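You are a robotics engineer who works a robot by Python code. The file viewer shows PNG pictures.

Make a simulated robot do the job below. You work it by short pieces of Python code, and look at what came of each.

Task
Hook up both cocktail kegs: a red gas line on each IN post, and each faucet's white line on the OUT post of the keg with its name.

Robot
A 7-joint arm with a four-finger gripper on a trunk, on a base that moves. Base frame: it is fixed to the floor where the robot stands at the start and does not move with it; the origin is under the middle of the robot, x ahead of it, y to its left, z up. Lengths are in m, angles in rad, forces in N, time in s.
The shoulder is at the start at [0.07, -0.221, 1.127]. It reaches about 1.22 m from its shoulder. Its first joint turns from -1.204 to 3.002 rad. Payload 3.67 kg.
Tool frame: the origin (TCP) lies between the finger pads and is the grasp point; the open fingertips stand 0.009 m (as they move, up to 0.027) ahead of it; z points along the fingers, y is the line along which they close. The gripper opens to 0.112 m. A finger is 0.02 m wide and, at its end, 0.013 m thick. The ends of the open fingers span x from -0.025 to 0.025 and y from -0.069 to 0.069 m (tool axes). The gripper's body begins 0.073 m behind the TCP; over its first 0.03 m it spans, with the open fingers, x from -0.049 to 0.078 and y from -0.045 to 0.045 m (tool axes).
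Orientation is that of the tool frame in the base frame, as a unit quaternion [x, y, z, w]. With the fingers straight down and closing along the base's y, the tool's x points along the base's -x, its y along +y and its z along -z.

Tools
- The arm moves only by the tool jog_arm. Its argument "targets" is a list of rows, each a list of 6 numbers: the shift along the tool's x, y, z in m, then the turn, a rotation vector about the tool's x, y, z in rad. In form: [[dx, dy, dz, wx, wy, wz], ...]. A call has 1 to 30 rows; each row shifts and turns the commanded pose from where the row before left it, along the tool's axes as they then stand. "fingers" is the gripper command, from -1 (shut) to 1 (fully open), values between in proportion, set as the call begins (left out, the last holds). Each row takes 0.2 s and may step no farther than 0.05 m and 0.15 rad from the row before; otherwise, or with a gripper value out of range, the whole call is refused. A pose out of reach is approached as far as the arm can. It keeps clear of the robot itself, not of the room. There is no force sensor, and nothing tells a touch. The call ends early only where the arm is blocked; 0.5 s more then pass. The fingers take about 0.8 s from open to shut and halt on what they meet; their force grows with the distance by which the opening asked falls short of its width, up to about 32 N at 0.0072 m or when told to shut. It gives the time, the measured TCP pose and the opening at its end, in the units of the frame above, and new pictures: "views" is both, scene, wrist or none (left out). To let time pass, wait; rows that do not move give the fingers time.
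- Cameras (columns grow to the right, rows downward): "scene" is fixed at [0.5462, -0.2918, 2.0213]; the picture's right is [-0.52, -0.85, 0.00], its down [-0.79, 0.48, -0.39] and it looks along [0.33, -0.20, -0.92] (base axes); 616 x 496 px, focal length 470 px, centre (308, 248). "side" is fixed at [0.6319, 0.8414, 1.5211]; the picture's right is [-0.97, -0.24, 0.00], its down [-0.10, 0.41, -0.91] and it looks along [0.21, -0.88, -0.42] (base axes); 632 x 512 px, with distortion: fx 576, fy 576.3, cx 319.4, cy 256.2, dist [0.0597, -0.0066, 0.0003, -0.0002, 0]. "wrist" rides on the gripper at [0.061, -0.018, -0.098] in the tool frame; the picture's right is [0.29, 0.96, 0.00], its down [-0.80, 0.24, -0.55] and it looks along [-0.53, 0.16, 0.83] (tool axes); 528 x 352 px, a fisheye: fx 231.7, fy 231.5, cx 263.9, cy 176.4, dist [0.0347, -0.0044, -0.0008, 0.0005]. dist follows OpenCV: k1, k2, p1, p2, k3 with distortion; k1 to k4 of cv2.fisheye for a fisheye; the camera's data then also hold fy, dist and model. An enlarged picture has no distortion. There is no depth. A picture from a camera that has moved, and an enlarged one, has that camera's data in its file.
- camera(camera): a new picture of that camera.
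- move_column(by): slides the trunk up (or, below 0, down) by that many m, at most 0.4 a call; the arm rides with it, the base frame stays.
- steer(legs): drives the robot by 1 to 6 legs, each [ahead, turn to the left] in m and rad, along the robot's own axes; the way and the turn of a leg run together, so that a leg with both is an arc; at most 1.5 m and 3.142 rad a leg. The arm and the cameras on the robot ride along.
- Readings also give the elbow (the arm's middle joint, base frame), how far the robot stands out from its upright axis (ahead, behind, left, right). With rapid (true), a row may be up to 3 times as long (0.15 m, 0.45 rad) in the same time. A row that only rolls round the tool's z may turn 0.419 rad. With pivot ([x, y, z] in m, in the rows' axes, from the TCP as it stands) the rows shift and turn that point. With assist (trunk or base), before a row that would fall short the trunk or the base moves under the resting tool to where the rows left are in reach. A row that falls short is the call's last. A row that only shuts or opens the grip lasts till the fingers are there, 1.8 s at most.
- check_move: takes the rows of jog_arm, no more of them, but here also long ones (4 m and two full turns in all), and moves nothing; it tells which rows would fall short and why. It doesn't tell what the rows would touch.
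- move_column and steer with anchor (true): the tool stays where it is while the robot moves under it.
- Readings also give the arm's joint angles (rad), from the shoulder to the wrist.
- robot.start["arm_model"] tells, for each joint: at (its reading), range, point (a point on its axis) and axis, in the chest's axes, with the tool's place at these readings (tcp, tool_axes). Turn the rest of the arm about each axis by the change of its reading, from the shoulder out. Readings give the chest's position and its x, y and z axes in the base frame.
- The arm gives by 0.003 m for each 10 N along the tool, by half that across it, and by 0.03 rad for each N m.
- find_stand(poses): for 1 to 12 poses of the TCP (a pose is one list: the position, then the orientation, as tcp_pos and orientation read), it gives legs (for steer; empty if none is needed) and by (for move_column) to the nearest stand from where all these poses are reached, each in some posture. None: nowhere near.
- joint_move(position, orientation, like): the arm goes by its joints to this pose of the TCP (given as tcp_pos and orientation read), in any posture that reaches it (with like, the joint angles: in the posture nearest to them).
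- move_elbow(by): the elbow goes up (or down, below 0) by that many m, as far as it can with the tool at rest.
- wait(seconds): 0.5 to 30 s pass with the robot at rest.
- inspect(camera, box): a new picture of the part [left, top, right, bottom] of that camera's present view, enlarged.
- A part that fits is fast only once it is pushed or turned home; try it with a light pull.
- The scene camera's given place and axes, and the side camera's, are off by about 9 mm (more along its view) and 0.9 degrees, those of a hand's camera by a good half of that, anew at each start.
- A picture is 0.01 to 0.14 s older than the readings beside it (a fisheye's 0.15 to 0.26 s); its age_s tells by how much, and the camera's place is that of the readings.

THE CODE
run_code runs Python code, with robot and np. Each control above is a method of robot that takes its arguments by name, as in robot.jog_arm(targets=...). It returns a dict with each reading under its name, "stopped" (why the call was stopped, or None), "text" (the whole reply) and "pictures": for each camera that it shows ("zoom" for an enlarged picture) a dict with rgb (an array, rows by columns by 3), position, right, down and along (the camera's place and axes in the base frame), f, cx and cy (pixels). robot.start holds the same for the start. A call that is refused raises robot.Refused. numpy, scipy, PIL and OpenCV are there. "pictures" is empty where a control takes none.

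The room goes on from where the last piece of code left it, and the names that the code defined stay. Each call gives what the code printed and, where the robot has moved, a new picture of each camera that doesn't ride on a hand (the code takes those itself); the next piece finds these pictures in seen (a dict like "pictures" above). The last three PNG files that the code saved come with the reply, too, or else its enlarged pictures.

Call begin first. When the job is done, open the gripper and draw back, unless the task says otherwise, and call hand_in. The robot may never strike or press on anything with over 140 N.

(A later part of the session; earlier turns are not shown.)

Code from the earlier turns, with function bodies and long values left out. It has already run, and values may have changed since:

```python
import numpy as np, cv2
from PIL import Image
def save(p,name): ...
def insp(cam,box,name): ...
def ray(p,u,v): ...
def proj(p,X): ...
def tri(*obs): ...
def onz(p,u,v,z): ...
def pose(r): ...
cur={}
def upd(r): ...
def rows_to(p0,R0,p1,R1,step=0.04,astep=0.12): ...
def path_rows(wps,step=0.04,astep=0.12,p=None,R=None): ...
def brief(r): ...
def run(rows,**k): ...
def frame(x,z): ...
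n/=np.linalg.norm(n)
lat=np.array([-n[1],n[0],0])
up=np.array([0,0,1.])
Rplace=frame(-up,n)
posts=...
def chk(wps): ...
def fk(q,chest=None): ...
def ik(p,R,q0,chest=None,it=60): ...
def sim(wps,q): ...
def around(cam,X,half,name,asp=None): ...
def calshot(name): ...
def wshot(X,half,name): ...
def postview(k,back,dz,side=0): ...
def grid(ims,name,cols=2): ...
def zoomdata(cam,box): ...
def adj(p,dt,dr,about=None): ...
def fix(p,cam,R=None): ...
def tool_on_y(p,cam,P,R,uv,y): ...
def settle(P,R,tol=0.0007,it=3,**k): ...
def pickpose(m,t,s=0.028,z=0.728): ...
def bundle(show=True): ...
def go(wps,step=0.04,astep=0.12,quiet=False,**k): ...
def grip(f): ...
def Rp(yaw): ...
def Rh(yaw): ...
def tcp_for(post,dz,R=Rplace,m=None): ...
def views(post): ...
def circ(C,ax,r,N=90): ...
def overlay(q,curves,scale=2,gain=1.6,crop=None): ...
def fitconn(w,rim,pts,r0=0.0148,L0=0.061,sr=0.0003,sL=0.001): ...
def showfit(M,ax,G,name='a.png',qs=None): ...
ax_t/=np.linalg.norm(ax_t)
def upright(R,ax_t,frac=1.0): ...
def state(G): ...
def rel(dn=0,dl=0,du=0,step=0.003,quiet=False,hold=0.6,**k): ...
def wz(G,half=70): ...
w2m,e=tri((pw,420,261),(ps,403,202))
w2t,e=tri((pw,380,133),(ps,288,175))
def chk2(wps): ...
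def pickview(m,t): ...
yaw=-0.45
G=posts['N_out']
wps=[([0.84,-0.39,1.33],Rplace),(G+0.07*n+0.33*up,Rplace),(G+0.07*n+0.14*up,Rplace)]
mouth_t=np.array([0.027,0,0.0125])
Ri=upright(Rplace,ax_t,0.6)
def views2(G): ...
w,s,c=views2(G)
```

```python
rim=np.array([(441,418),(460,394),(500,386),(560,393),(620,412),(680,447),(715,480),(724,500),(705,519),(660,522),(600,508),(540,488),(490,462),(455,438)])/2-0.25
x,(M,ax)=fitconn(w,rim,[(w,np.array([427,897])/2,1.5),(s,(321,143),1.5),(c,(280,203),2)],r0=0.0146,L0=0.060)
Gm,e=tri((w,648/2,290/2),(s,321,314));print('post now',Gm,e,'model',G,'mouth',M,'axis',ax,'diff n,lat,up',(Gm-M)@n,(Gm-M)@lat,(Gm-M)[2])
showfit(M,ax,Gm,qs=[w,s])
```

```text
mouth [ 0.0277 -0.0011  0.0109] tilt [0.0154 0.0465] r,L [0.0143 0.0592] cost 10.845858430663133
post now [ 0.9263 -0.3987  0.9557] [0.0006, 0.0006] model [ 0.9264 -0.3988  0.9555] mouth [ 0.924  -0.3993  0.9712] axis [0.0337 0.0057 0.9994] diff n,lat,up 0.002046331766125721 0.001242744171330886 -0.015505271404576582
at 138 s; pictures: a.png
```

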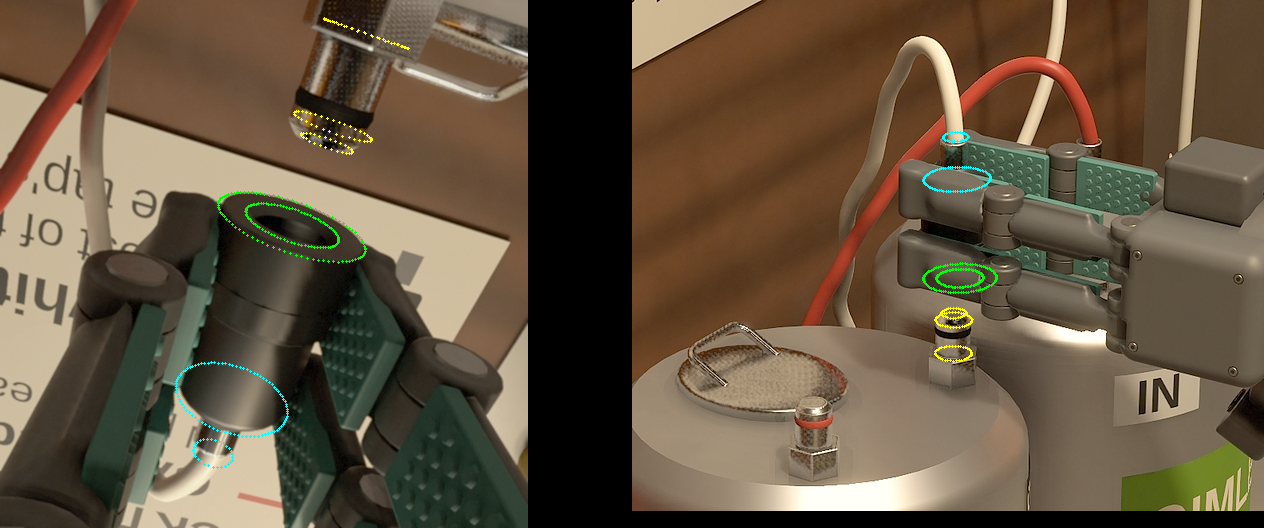

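```python
mouth_t=np.array([0.0275,-0.0007,0.0116]);ax_t=np.array([-1,0.005,0.038]);ax_t/=np.linalg.norm(ax_t)
def straighten(frac=1.0):
    a=cur['R'].apply(ax_t);v=cur['R'].inv().apply(np.cross(a,up))*frac
    upd(robot.jog_arm(targets=[[0,0,0]+[float(k) for k in v/2]]*2,pivot=[float(k) for k in mouth_t]));upd(robot.wait(seconds=0.5))
state(G);straighten(0.9);state(G)
rel(dn=0.0013,dl=0.0008,du=-0.011,step=0.003)
state(G)
w,s,c=views2(G)
```

```text
mouth-post  n -0.0014 lat -0.0008 up 0.0159 axis [ 0.0227 -0.002   0.9997]
mouth-post  n -0.0015 lat -0.0003 up 0.0149 axis [0.0017 0.0008 1.    ]
t 140.6 tcp [ 0.9145 -0.3956  0.9877] q [ 0.098  0.687 -0.099  0.713] open 0.0279 stopped None
   joints [2.169, -0.136, -0.344, 1.857, 0.204, 1.196, 0.286] elbow [0.5163, -0.163, 1.3887]
mouth-post  n 0.0003 lat -0.0008 up 0.0052 axis [0.0017 0.0008 1.    ]
post [615.2727 403.4038] mouth [589.1288 450.2726] ferrule [430.2563 895.8841]
post [321.2424 313.1536] mouth [321.5779 300.685 ] ferrule [322.1679 163.0939]
post [297.5257 265.2825] mouth [298.1389 259.7936] ferrule [284.4908 207.2518]
at 141 s; pictures: scene, side, b.png, c.png, a.png
```

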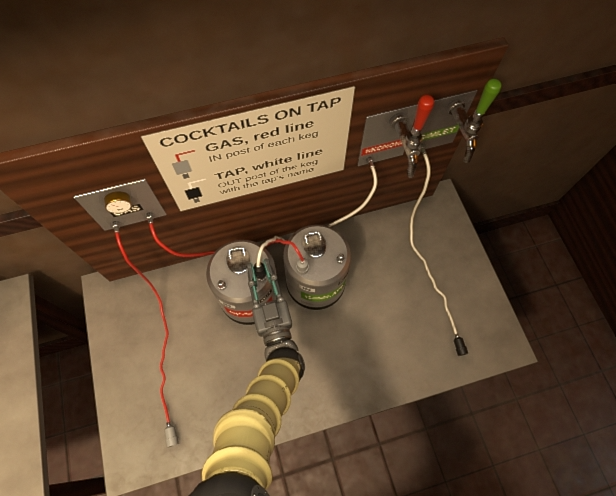

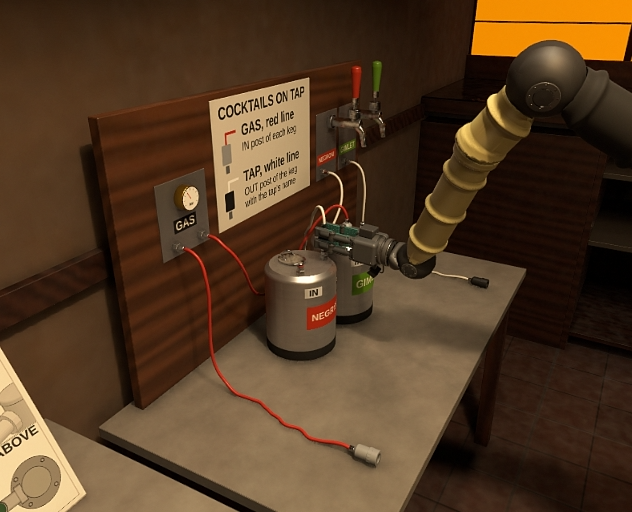

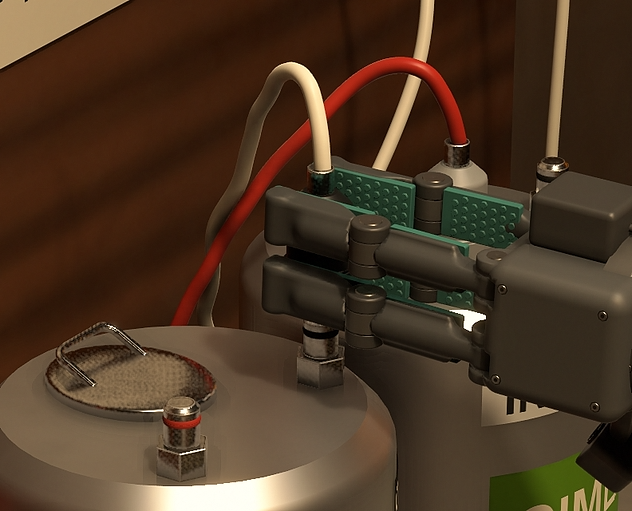

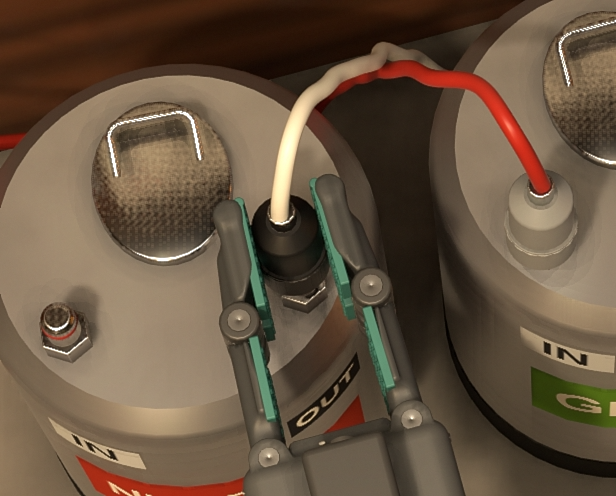

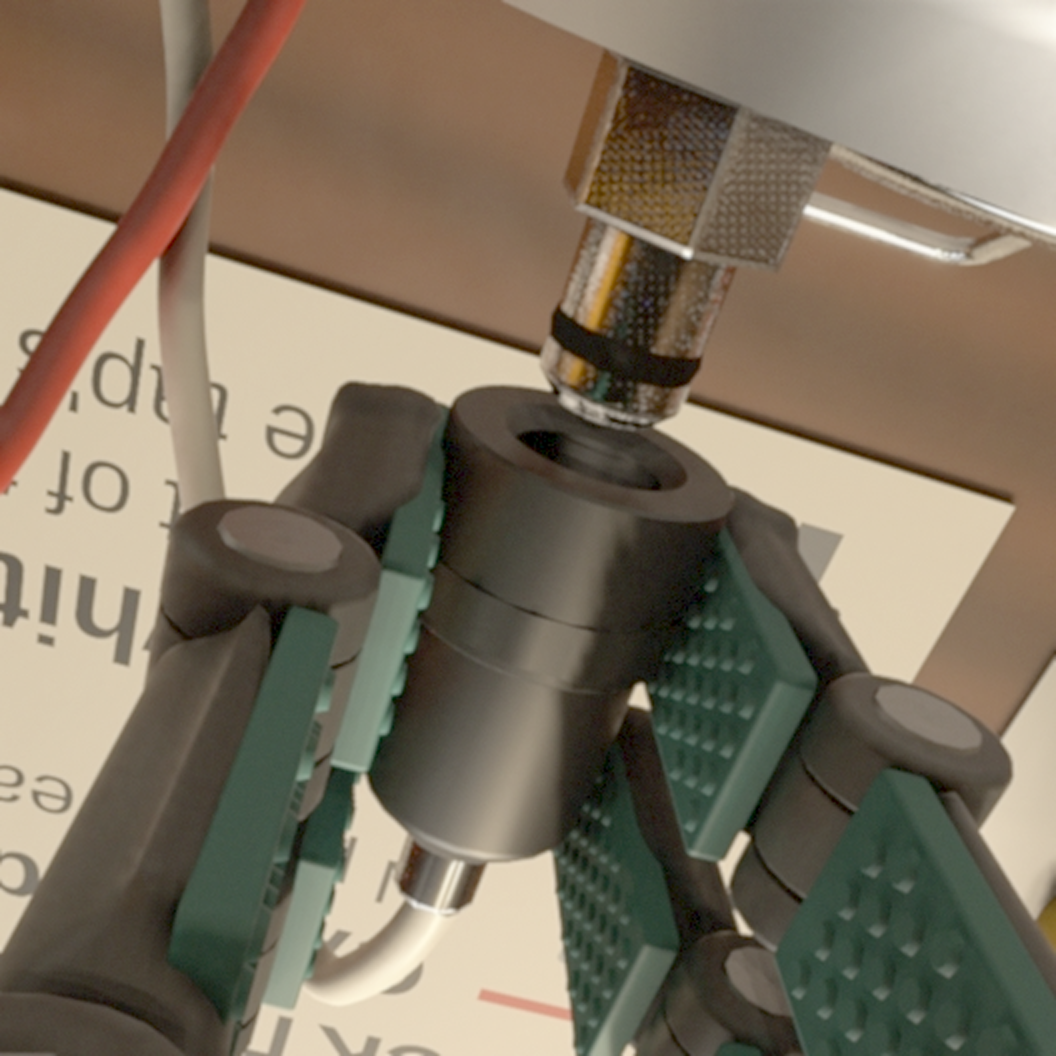

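```python
def depth(G): return (cur['p']+cur['R'].apply(mouth_t)-G)[2]
ims=[]
cmd=depth(G)
for d in (0.010,0.006,0.005,0.004):
    rel(du=-d,step=0.002,quiet=True);cmd-=d;print('cmd %.4f'%cmd,cur['r']['opening'],end=' ');state(G);ims.append(wz(G))
grid(ims,'a.png')
```

```text
cmd -0.0048 0.0279 mouth-post  n -0.0000 lat -0.0003 up -0.0031 axis [-0.0031  0.0072  1.    ]
cmd -0.0108 0.0279 mouth-post  n 0.0000 lat -0.0009 up -0.0083 axis [-0.0033  0.0058  1.    ]
cmd -0.0158 0.0279 mouth-post  n -0.0009 lat -0.0015 up -0.0117 axis [-0.0059  0.0076  1.    ]
cmd -0.0198 0.0279 mouth-post  n -0.0009 lat -0.0012 up -0.0129 axis [-0.0126  0.0114  0.9999]
at 146 s; pictures: scene, side, tmp.png, a.png
```

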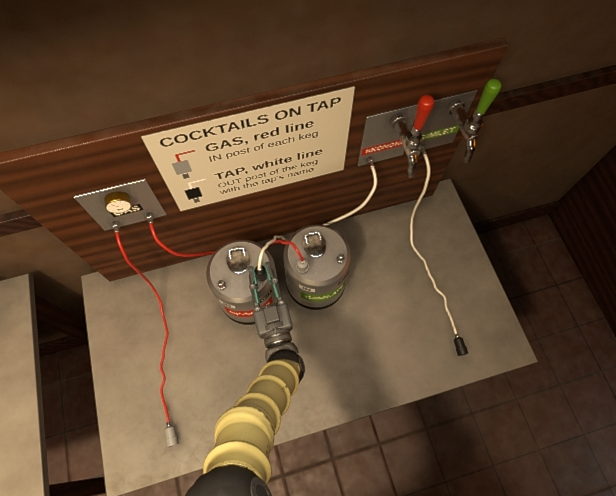

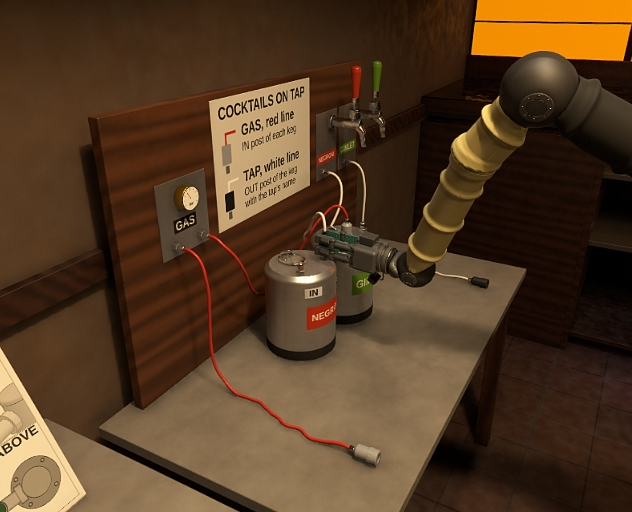

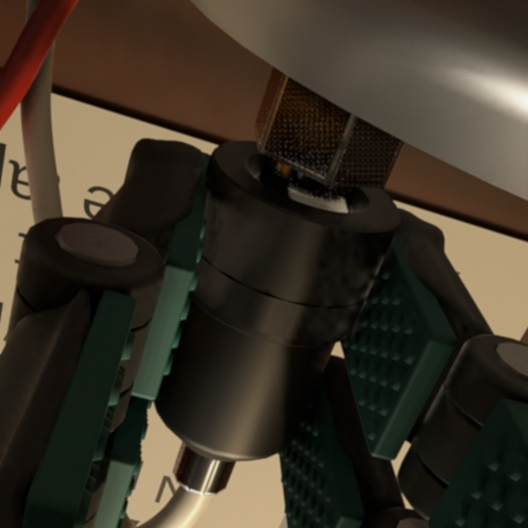

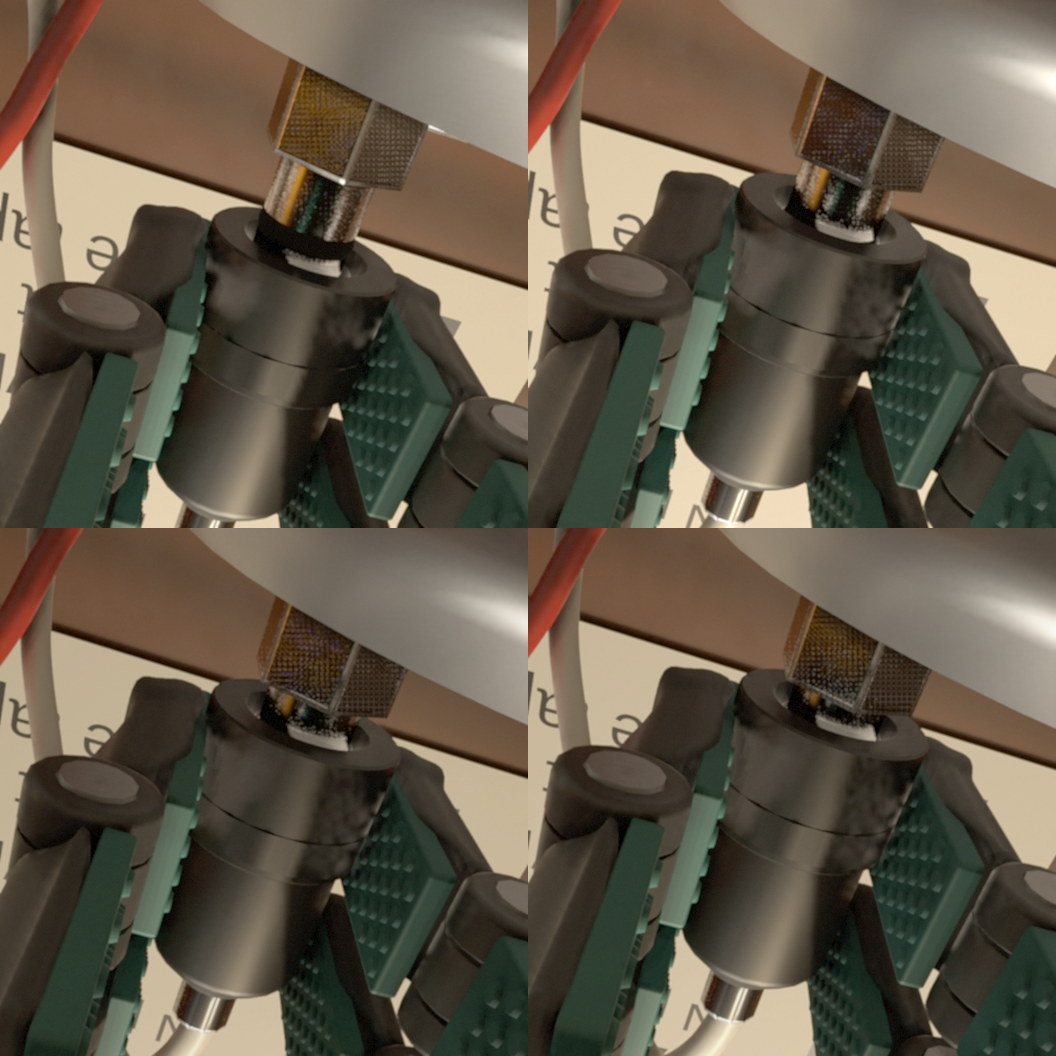

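```python
ims=[]
for i in range(4):
    rel(du=-0.002,step=0.002,quiet=True);cmd-=0.002;print('cmd %.4f'%cmd,cur['r']['opening'],end=' ');state(G)
    if depth(G)<-0.0155: break
ims.append(wz(G))
grid(ims,'a.png')
```

```text
cmd -0.0218 0.0279 mouth-post  n -0.0012 lat -0.0011 up -0.0170 axis [-0.0087  0.008   0.9999]
at 148 s; pictures: scene, side, tmp.png, a.png
```

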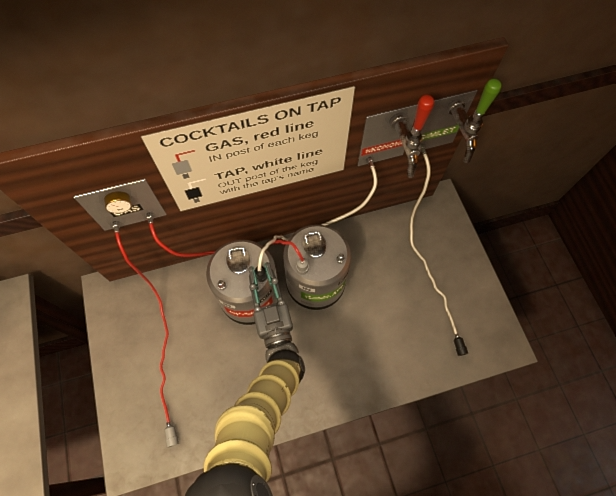

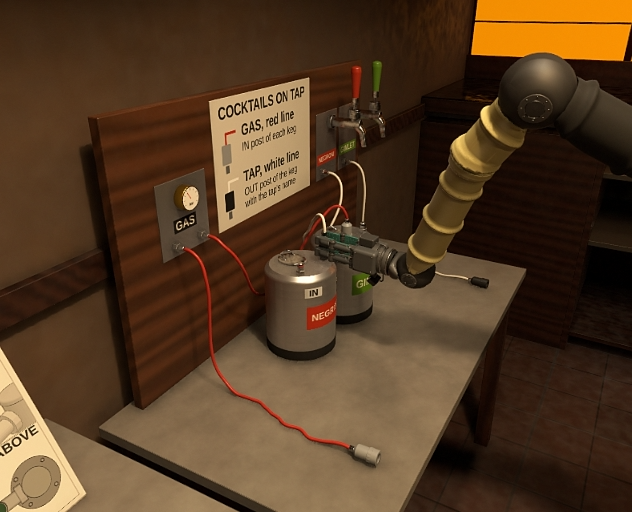

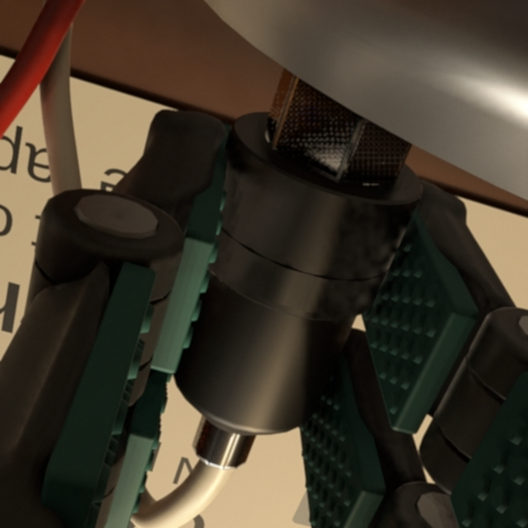

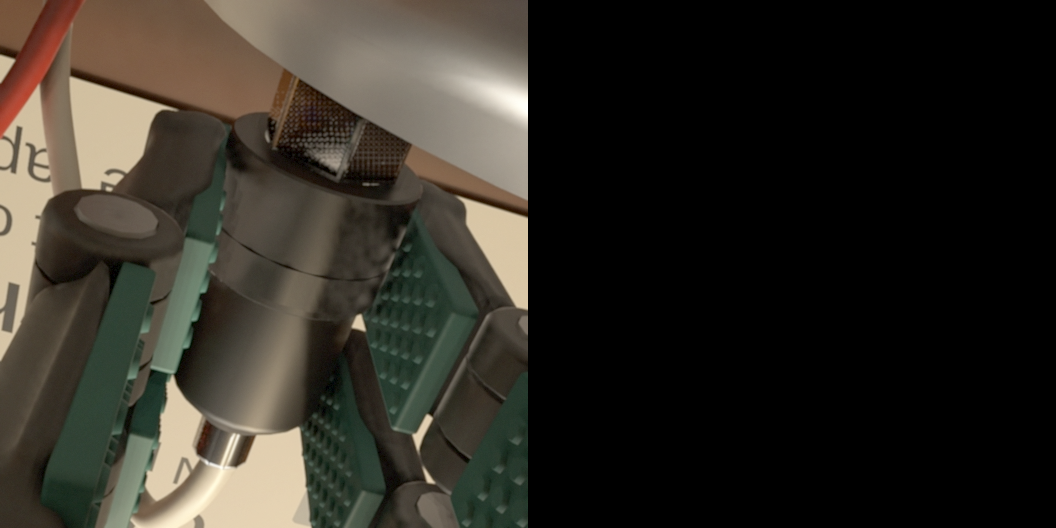

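```python
def pulltest_release(G):
    global cmd
    rel(du=-0.002,step=0.002,quiet=True);cmd-=0.002;state(G)
    d0=depth(G)
    rel(du=d0-cmd,step=0.002,quiet=True);cmd=d0;print('neutral',end=' ');state(G)
    rel(du=0.0045,step=0.0015,quiet=True);print('pull',end=' ');state(G);d1=depth(G);im=wz(G)
    rel(du=-0.004,step=0.002,quiet=True);state(G)
    if d1-d0>0.0015: print('NOT HOLDING?');Image.fromarray(im).save('a.png');return False
    grip(0.05);rel(dn=-0.07,du=0.01,step=0.012)
    p=around('wrist',G+0.012*up,65,'tmp.png');grid([im,overlay(p,[],scale=1)],'a.png')
    around('side',G+0.01*up,53,'b.png');around('scene',G+0.01*up,52,'c.png');return True
pulltest_release(G)
```

```text
mouth-post  n -0.0012 lat -0.0011 up -0.0170 axis [-0.0117  0.007   0.9999]
neutral mouth-post  n -0.0013 lat -0.0012 up -0.0171 axis [-0.0005  0.0055  1.    ]
pull mouth-post  n -0.0012 lat -0.0011 up -0.0170 axis [0.0047 0.0018 1.    ]
mouth-post  n -0.0013 lat -0.0011 up -0.0170 axis [0.0021 0.0036 1.    ]
opening 0.0583
t 156.8 tcp [ 0.8473 -0.3747  0.9752] q [ 0.098  0.687 -0.097  0.714] open 0.0583 stopped None
   joints [2.199, -0.159, -0.314, 2.023, 0.22, 1.328, 0.298] elbow [0.5086, -0.1506, 1.4024]
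at 157 s; pictures: scene, side, a.png, b.png, c.png
```

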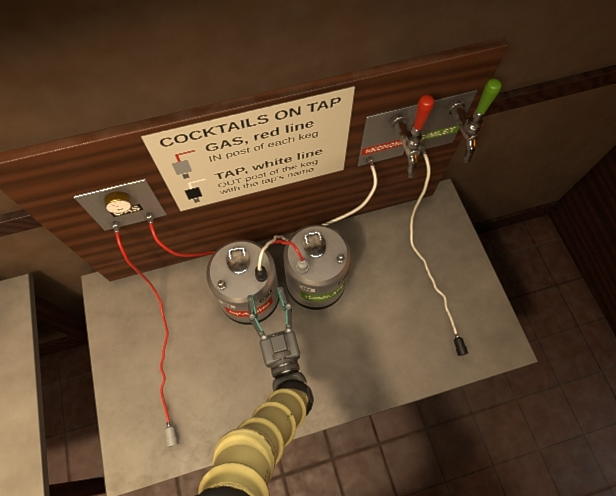

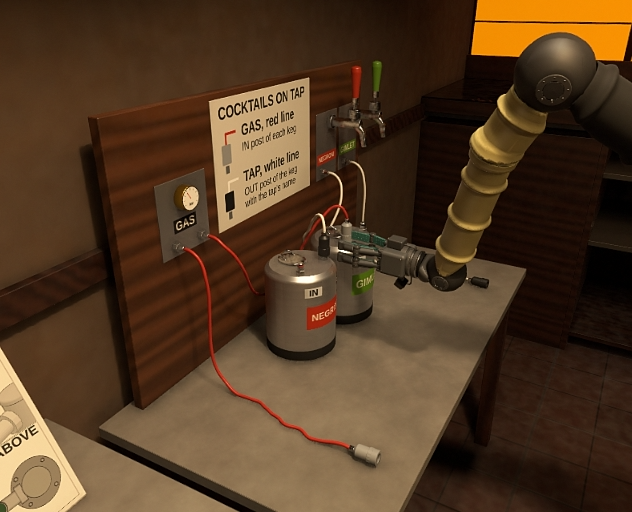

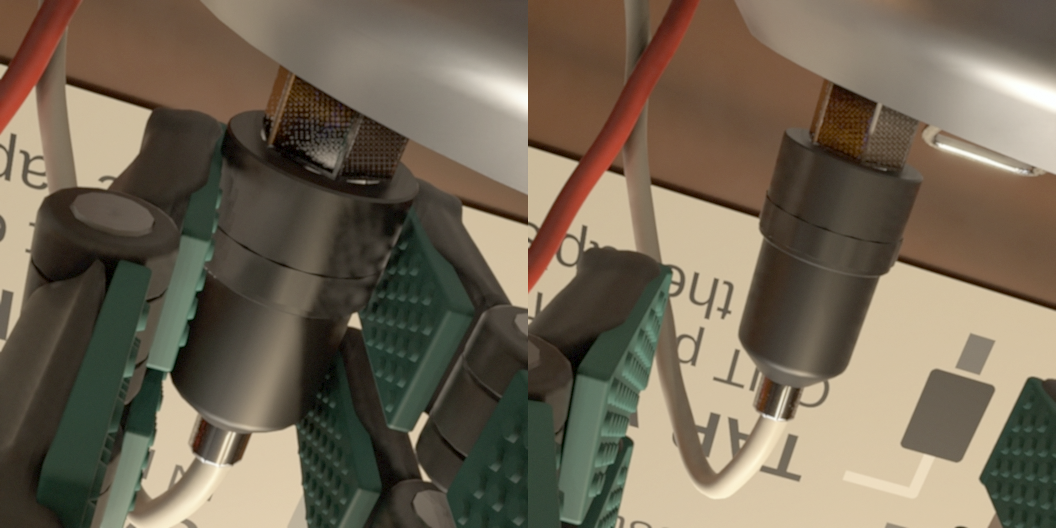

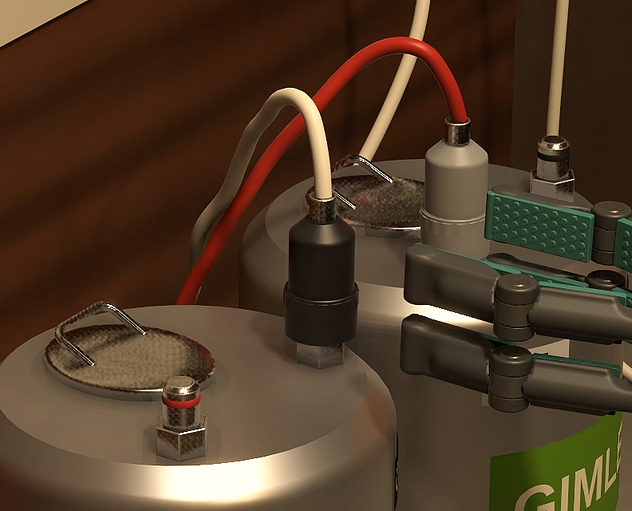

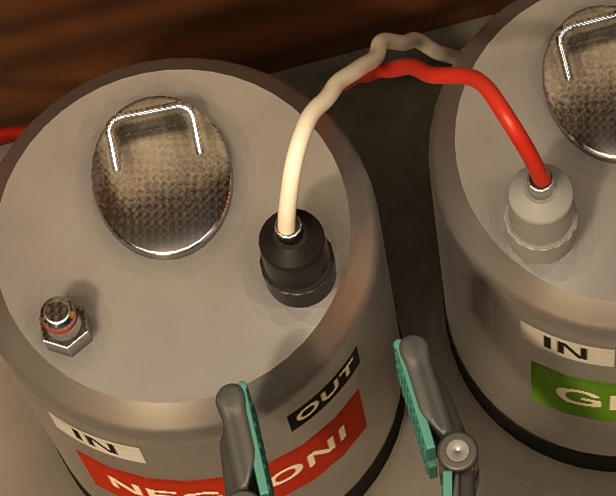

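```python
Pg,Rg=pickpose(w2m.copy()+[0,-0.002,0],w2t.copy()+[0,-0.002,0],z=0.7285);print(Pg,Rg.apply([-1,0,0]))
go([([0.77,-0.40,1.08],Rplace)],step=0.03)
for yaw in (-0.55,-0.45,-0.65):
    wps=[([0.72,-0.52,1.08],Rh(yaw)),([0.60,-0.54,1.0],Rp(yaw)),(Pg+0.15*up,Rg)]
    txt=robot.check_move(targets=path_rows(wps+[(Pg,Rg)],0.05,0.15))['text'];print(yaw,txt)
    if 'every row' in txt: break
assert 'every row' in txt
go(wps,fingers=0.1)
go([(Pg+0.035*up,Rg)],step=0.02)
q=pickview(w2m,w2t)
```

```text
[ 0.5369 -0.7954  0.7285] [ 0.9286 -0.3711  0.    ]
t 158.8 tcp [ 0.7677 -0.4012  1.0781] q [ 0.097  0.7   -0.098  0.701] open 0.0583 stopped None
   joints [2.44, -0.175, -0.391, 2.241, 0.07, 1.274, 0.354] elbow [0.4284, -0.1438, 1.4967]
-0.55 every row is in reach
t 165.8 tcp [ 0.5436 -0.7956  0.8835] q [ 0.188  0.982 -0.001 -0.002] open 0.0615 stopped None
   joints [2.681, 0.752, -0.579, 1.625, -0.422, -0.737, -0.183] elbow [0.2606, -0.5906, 1.441]
t 169.0 tcp [ 0.5351 -0.7944  0.7615] q [ 0.189  0.982  0.001 -0.001] open 0.0613 stopped None
   joints [2.494, 0.859, -0.497, 1.604, -0.463, -0.579, -0.164] elbow [0.2934, -0.628, 1.3673]
[317.2418 168.7744] [250.0999 362.3741]
at 169 s; pictures: scene, side, tmp.png, a.png, b.png
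```

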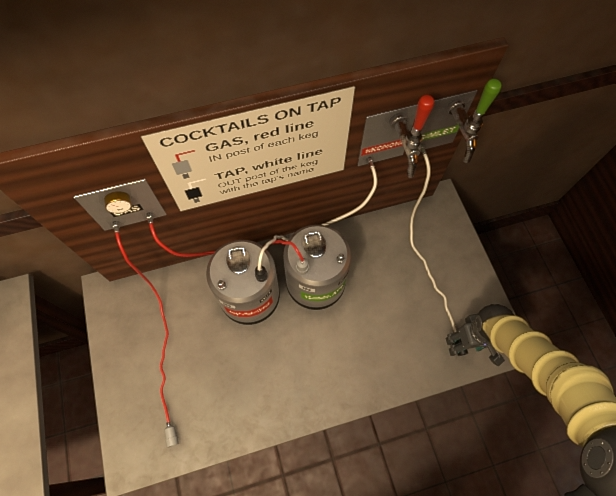

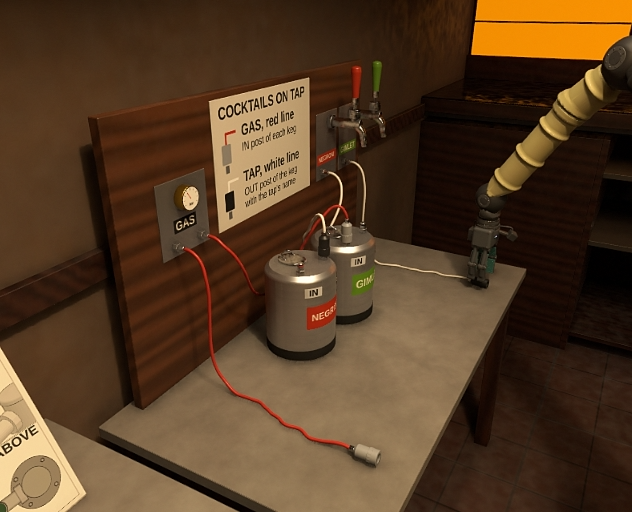

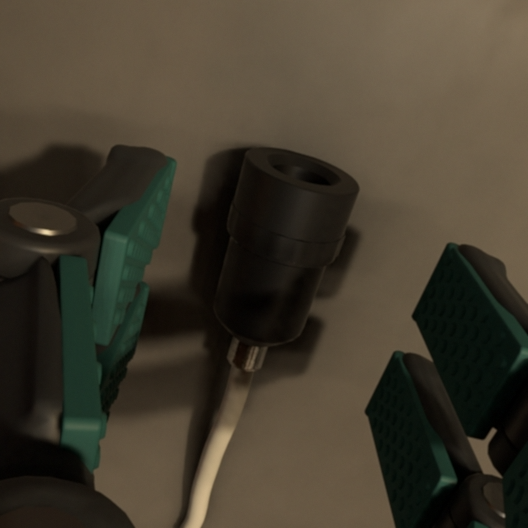

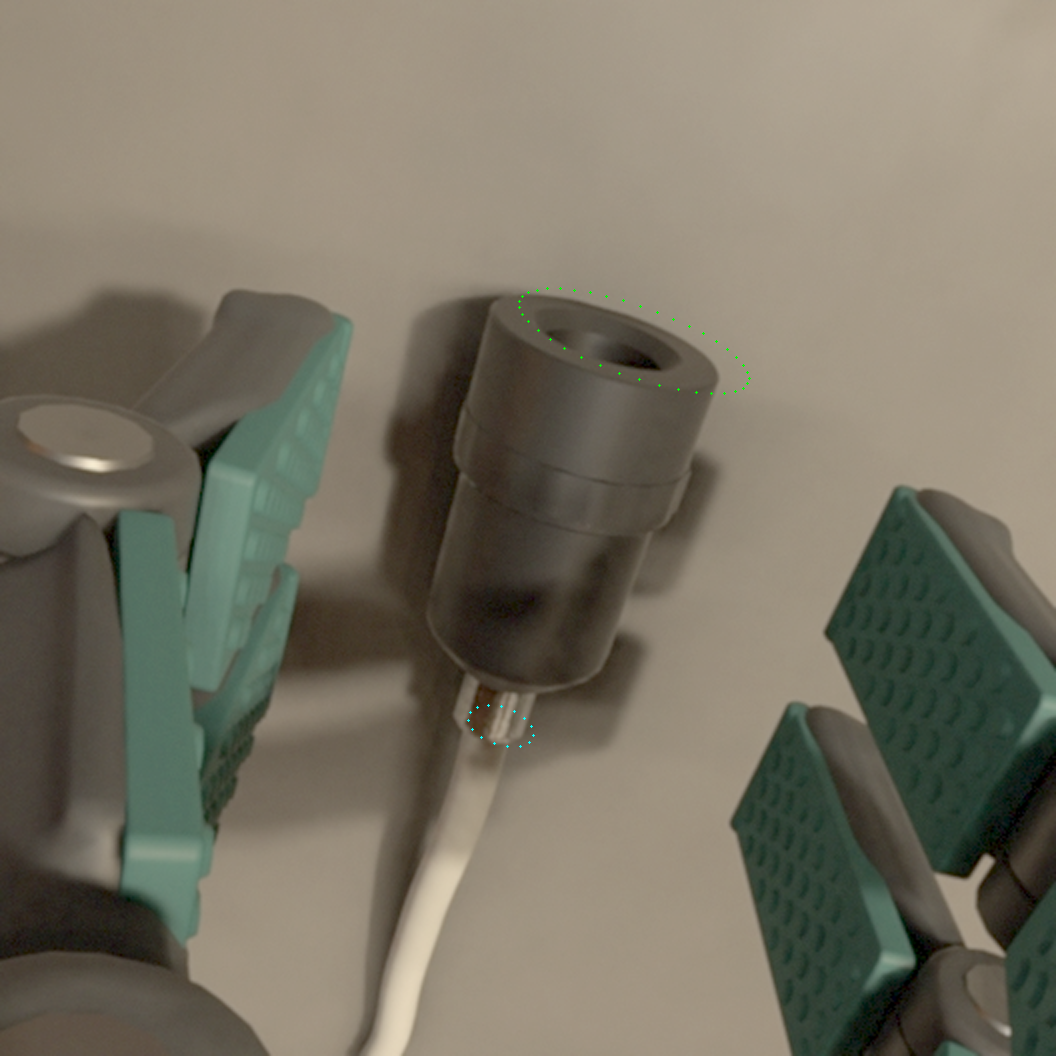

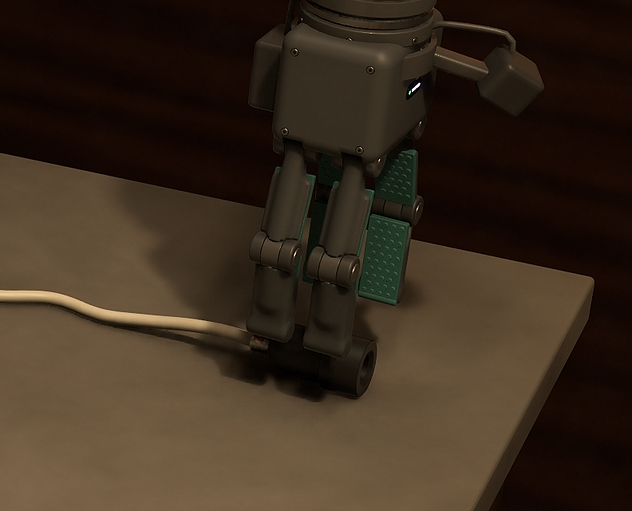

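```python
m=onz(q,604/2,343/2,0.7145);t=onz(q,489/2,728/2,0.7135);print(m,t,np.linalg.norm(m-t))
Pg,Rg=pickpose(m.copy(),t.copy(),z=0.7287);print(Pg,Rg.apply([-1,0,0]))
def dopick(Pg,Rg):
    go([(Pg+0.008*up,Rg)],step=0.008)
    e=Pg-cur['p'];e[:2]*=0.5
    go([(cur['p']+e,Rg)],step=0.004)
    grip(-0.35);grip(-1)
    go([(cur['p']+0.04*up,None)],step=0.01)
    p=around('wrist',cur['p']+cur['R'].apply([0.01,0,0.014]),90,'b.png');Image.fromarray(overlay(p,[],scale=1,gain=2)).save('b.png')
    p=around('side',cur['p'],53,'c.png')
dopick(Pg,Rg)
```

```text
[ 0.5115 -0.7867  0.7145] [ 0.5668 -0.807   0.7135] 0.058966945086312124
[ 0.5378 -0.7964  0.7287] [ 0.9387 -0.3448  0.    ]
t 171.5 tcp [ 0.5379 -0.7959  0.7372] q [0.173 0.985 0.    0.002] open 0.0615 stopped None
   joints [2.442, 0.883, -0.459, 1.581, -0.475, -0.559, -0.185] elbow [0.3001, -0.6313, 1.3459]
t 173.1 tcp [ 0.5356 -0.7967  0.7279] q [0.173 0.985 0.    0.002] open 0.0614 stopped None
   joints [2.426, 0.885, -0.452, 1.58, -0.475, -0.548, -0.183] elbow [0.3036, -0.6316, 1.343]
opening 0.0363
opening 0.0276
t 179.1 tcp [ 0.5379 -0.7982  0.7665] q [0.176 0.984 0.001 0.   ] open 0.0276 stopped None
   joints [2.501, 0.855, -0.496, 1.597, -0.459, -0.593, -0.19] elbow [0.2905, -0.6243, 1.3689]
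at 179 s; pictures: scene, side, b.png, c.png
```

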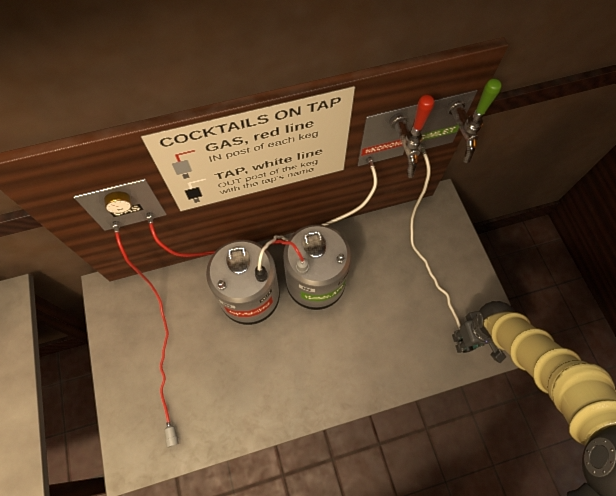

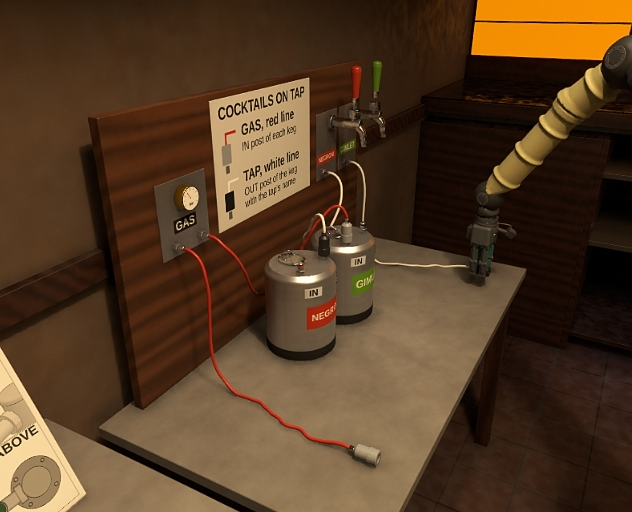

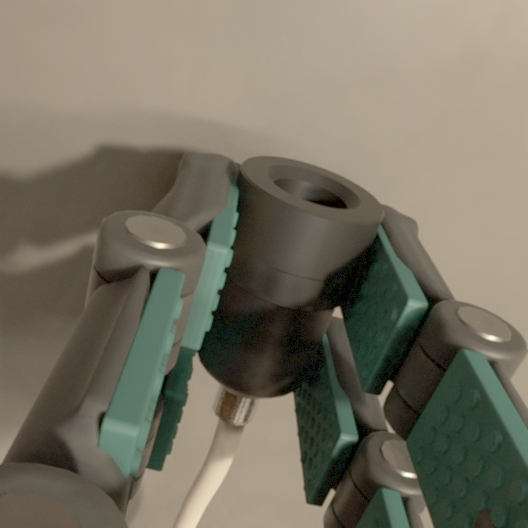

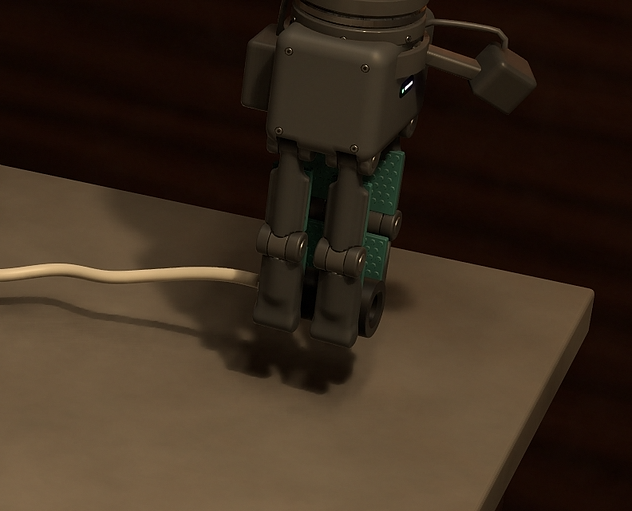

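```python
G=posts['G_out']
for yaw in (-0.6,-0.5,-0.7,-0.4):
    wps=[([0.57,-0.70,0.95],Rp(yaw)),([0.68,-0.65,1.05],Rh(yaw)),([0.76,-0.58,1.05],Rplace)]
    txt=robot.check_move(targets=path_rows(wps+[(tcp_for(G,0.05),Rplace),(tcp_for(G,-0.02),Rplace)],0.06,0.15))['text'];print(yaw,txt)
    if 'every row' in txt: break
assert 'every row' in txt
go(wps,step=0.03,astep=0.1)
```

```text
-0.6 every row is in reach
t 186.0 tcp [ 0.758  -0.5788  1.051 ] q [ 0.095  0.7   -0.096  0.701] open 0.0276 stopped None
   joints [2.45, 0.262, -0.497, 2.091, -0.278, 1.292, 0.213] elbow [0.4138, -0.3712, 1.4893]
at 186 s; pictures: scene, side
```

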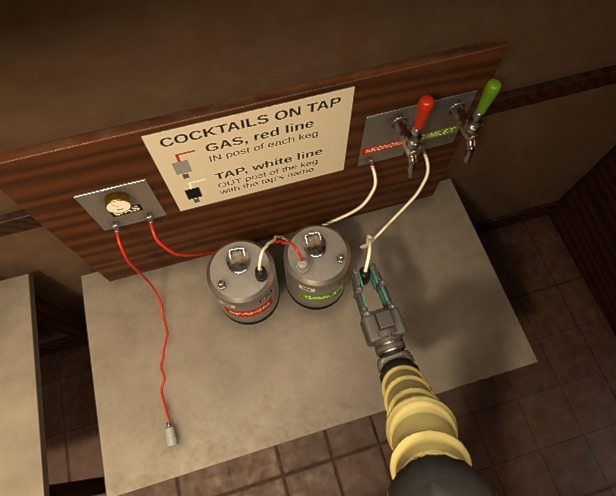

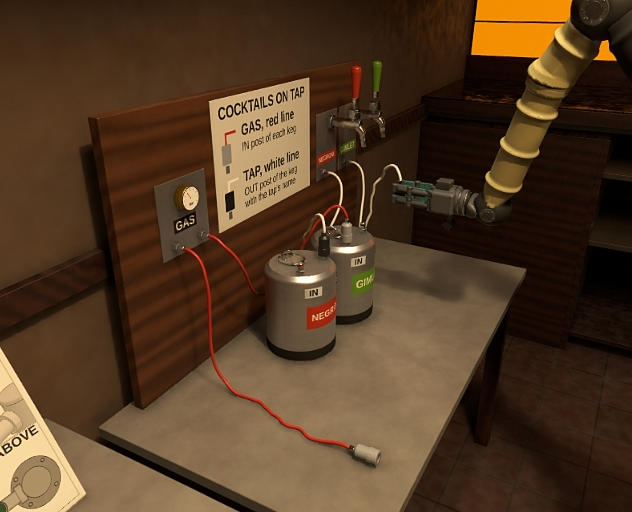

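```python
mouth_t=np.array([0.0268,-0.0003,0.0125]);ax_t=np.array([-1,0.003,0.032]);ax_t/=np.linalg.norm(ax_t)
Ri=upright(Rplace,ax_t,0.9)
go([(tcp_for(G,0.05,Ri),Ri),(tcp_for(G,0.012,Ri),Ri)],step=0.012)
state(G)
w,s,c=views2(G)
```

```text
t 190.1 tcp [ 0.8504 -0.5863  0.9936] q [ 0.097  0.692 -0.096  0.709] open 0.0276 stopped None
   joints [2.265, 0.286, -0.391, 1.857, -0.197, 1.244, 0.201] elbow [0.4751, -0.383, 1.4188]
mouth-post  n -0.0014 lat 0.0001 up 0.0115 axis [ 0.0076 -0.0039  1.    ]
post [626.9803 333.7853] mouth [588.23   453.1263] ferrule [428.0791 898.6258]
post [320.9637 314.1892] mouth [324.5821 291.054 ] ferrule [328.3077 164.1178]
post [287.0439 266.7315] mouth [289.8594 259.431 ] ferrule [300.5985 200.7213]
at 190 s; pictures: scene, side, b.png, c.png, a.png
```

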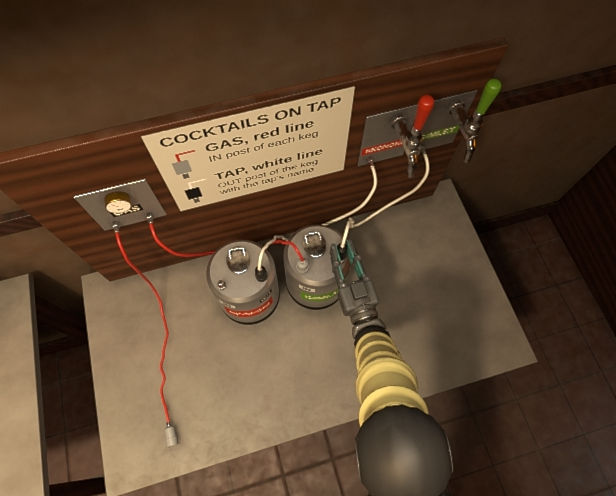

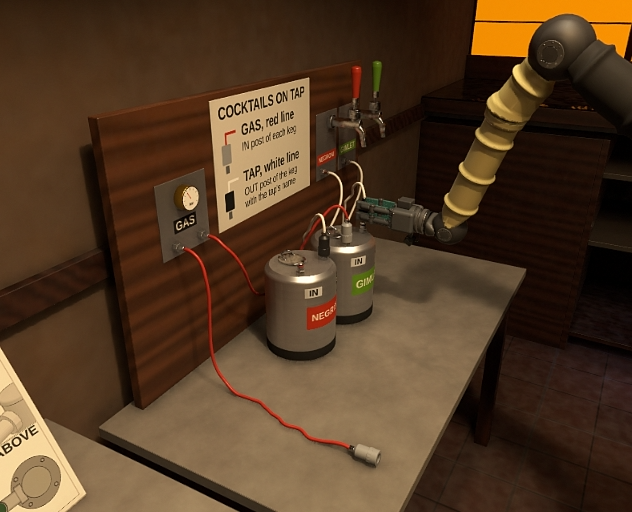

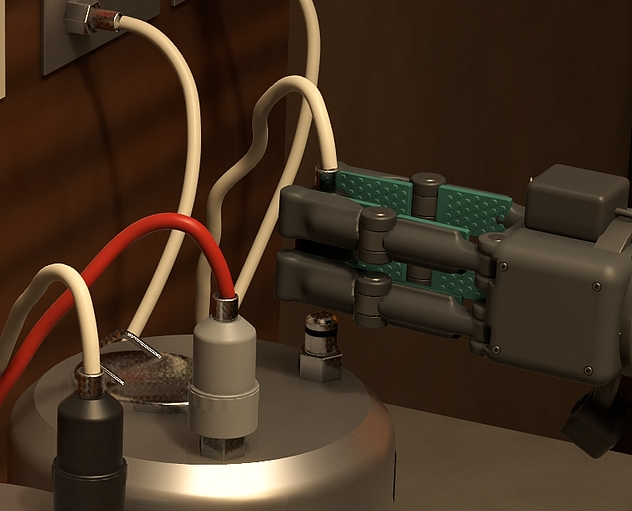

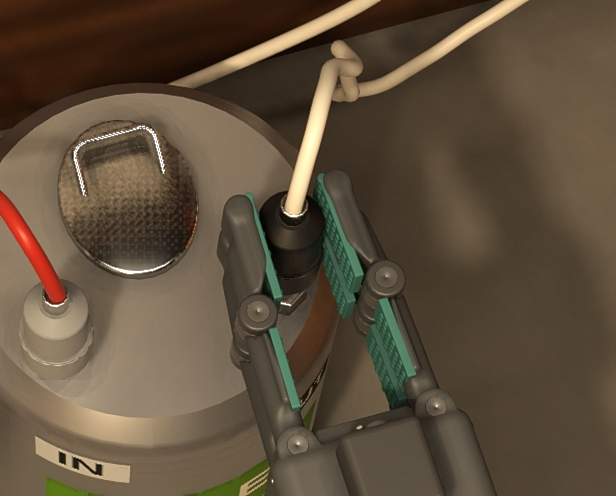

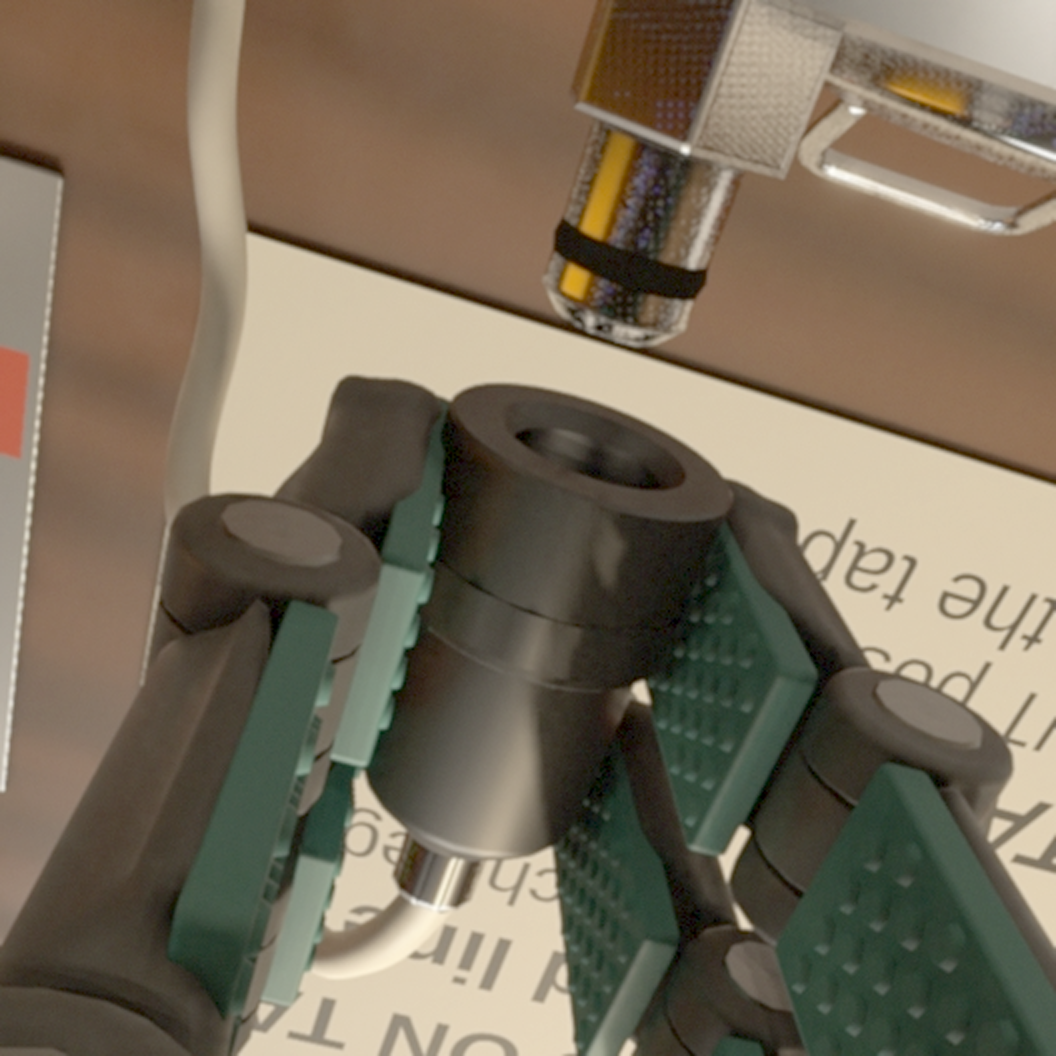

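```python
rel(dn=0.0008,dl=-0.0016,du=-0.007,step=0.003)
state(G)
w,s,c=views2(G)
```

```text
t 191.7 tcp [ 0.8525 -0.5873  0.988 ] q [ 0.097  0.692 -0.096  0.709] open 0.0276 stopped None
   joints [2.253, 0.291, -0.387, 1.848, -0.195, 1.248, 0.201] elbow [0.478, -0.3838, 1.4117]
mouth-post  n 0.0009 lat -0.0003 up 0.0059 axis [ 0.0076 -0.0039  1.    ]
post [614.5659 402.0676] mouth [590.481  454.8815] ferrule [431.899 896.015]
post [320.9637 314.1892] mouth [319.94   301.4838] ferrule [323.581  175.0239]
post [287.0439 266.7315] mouth [288.1316 259.3347] ferrule [298.7248 200.944 ]
at 192 s; pictures: scene, side, b.png, c.png, a.png
```

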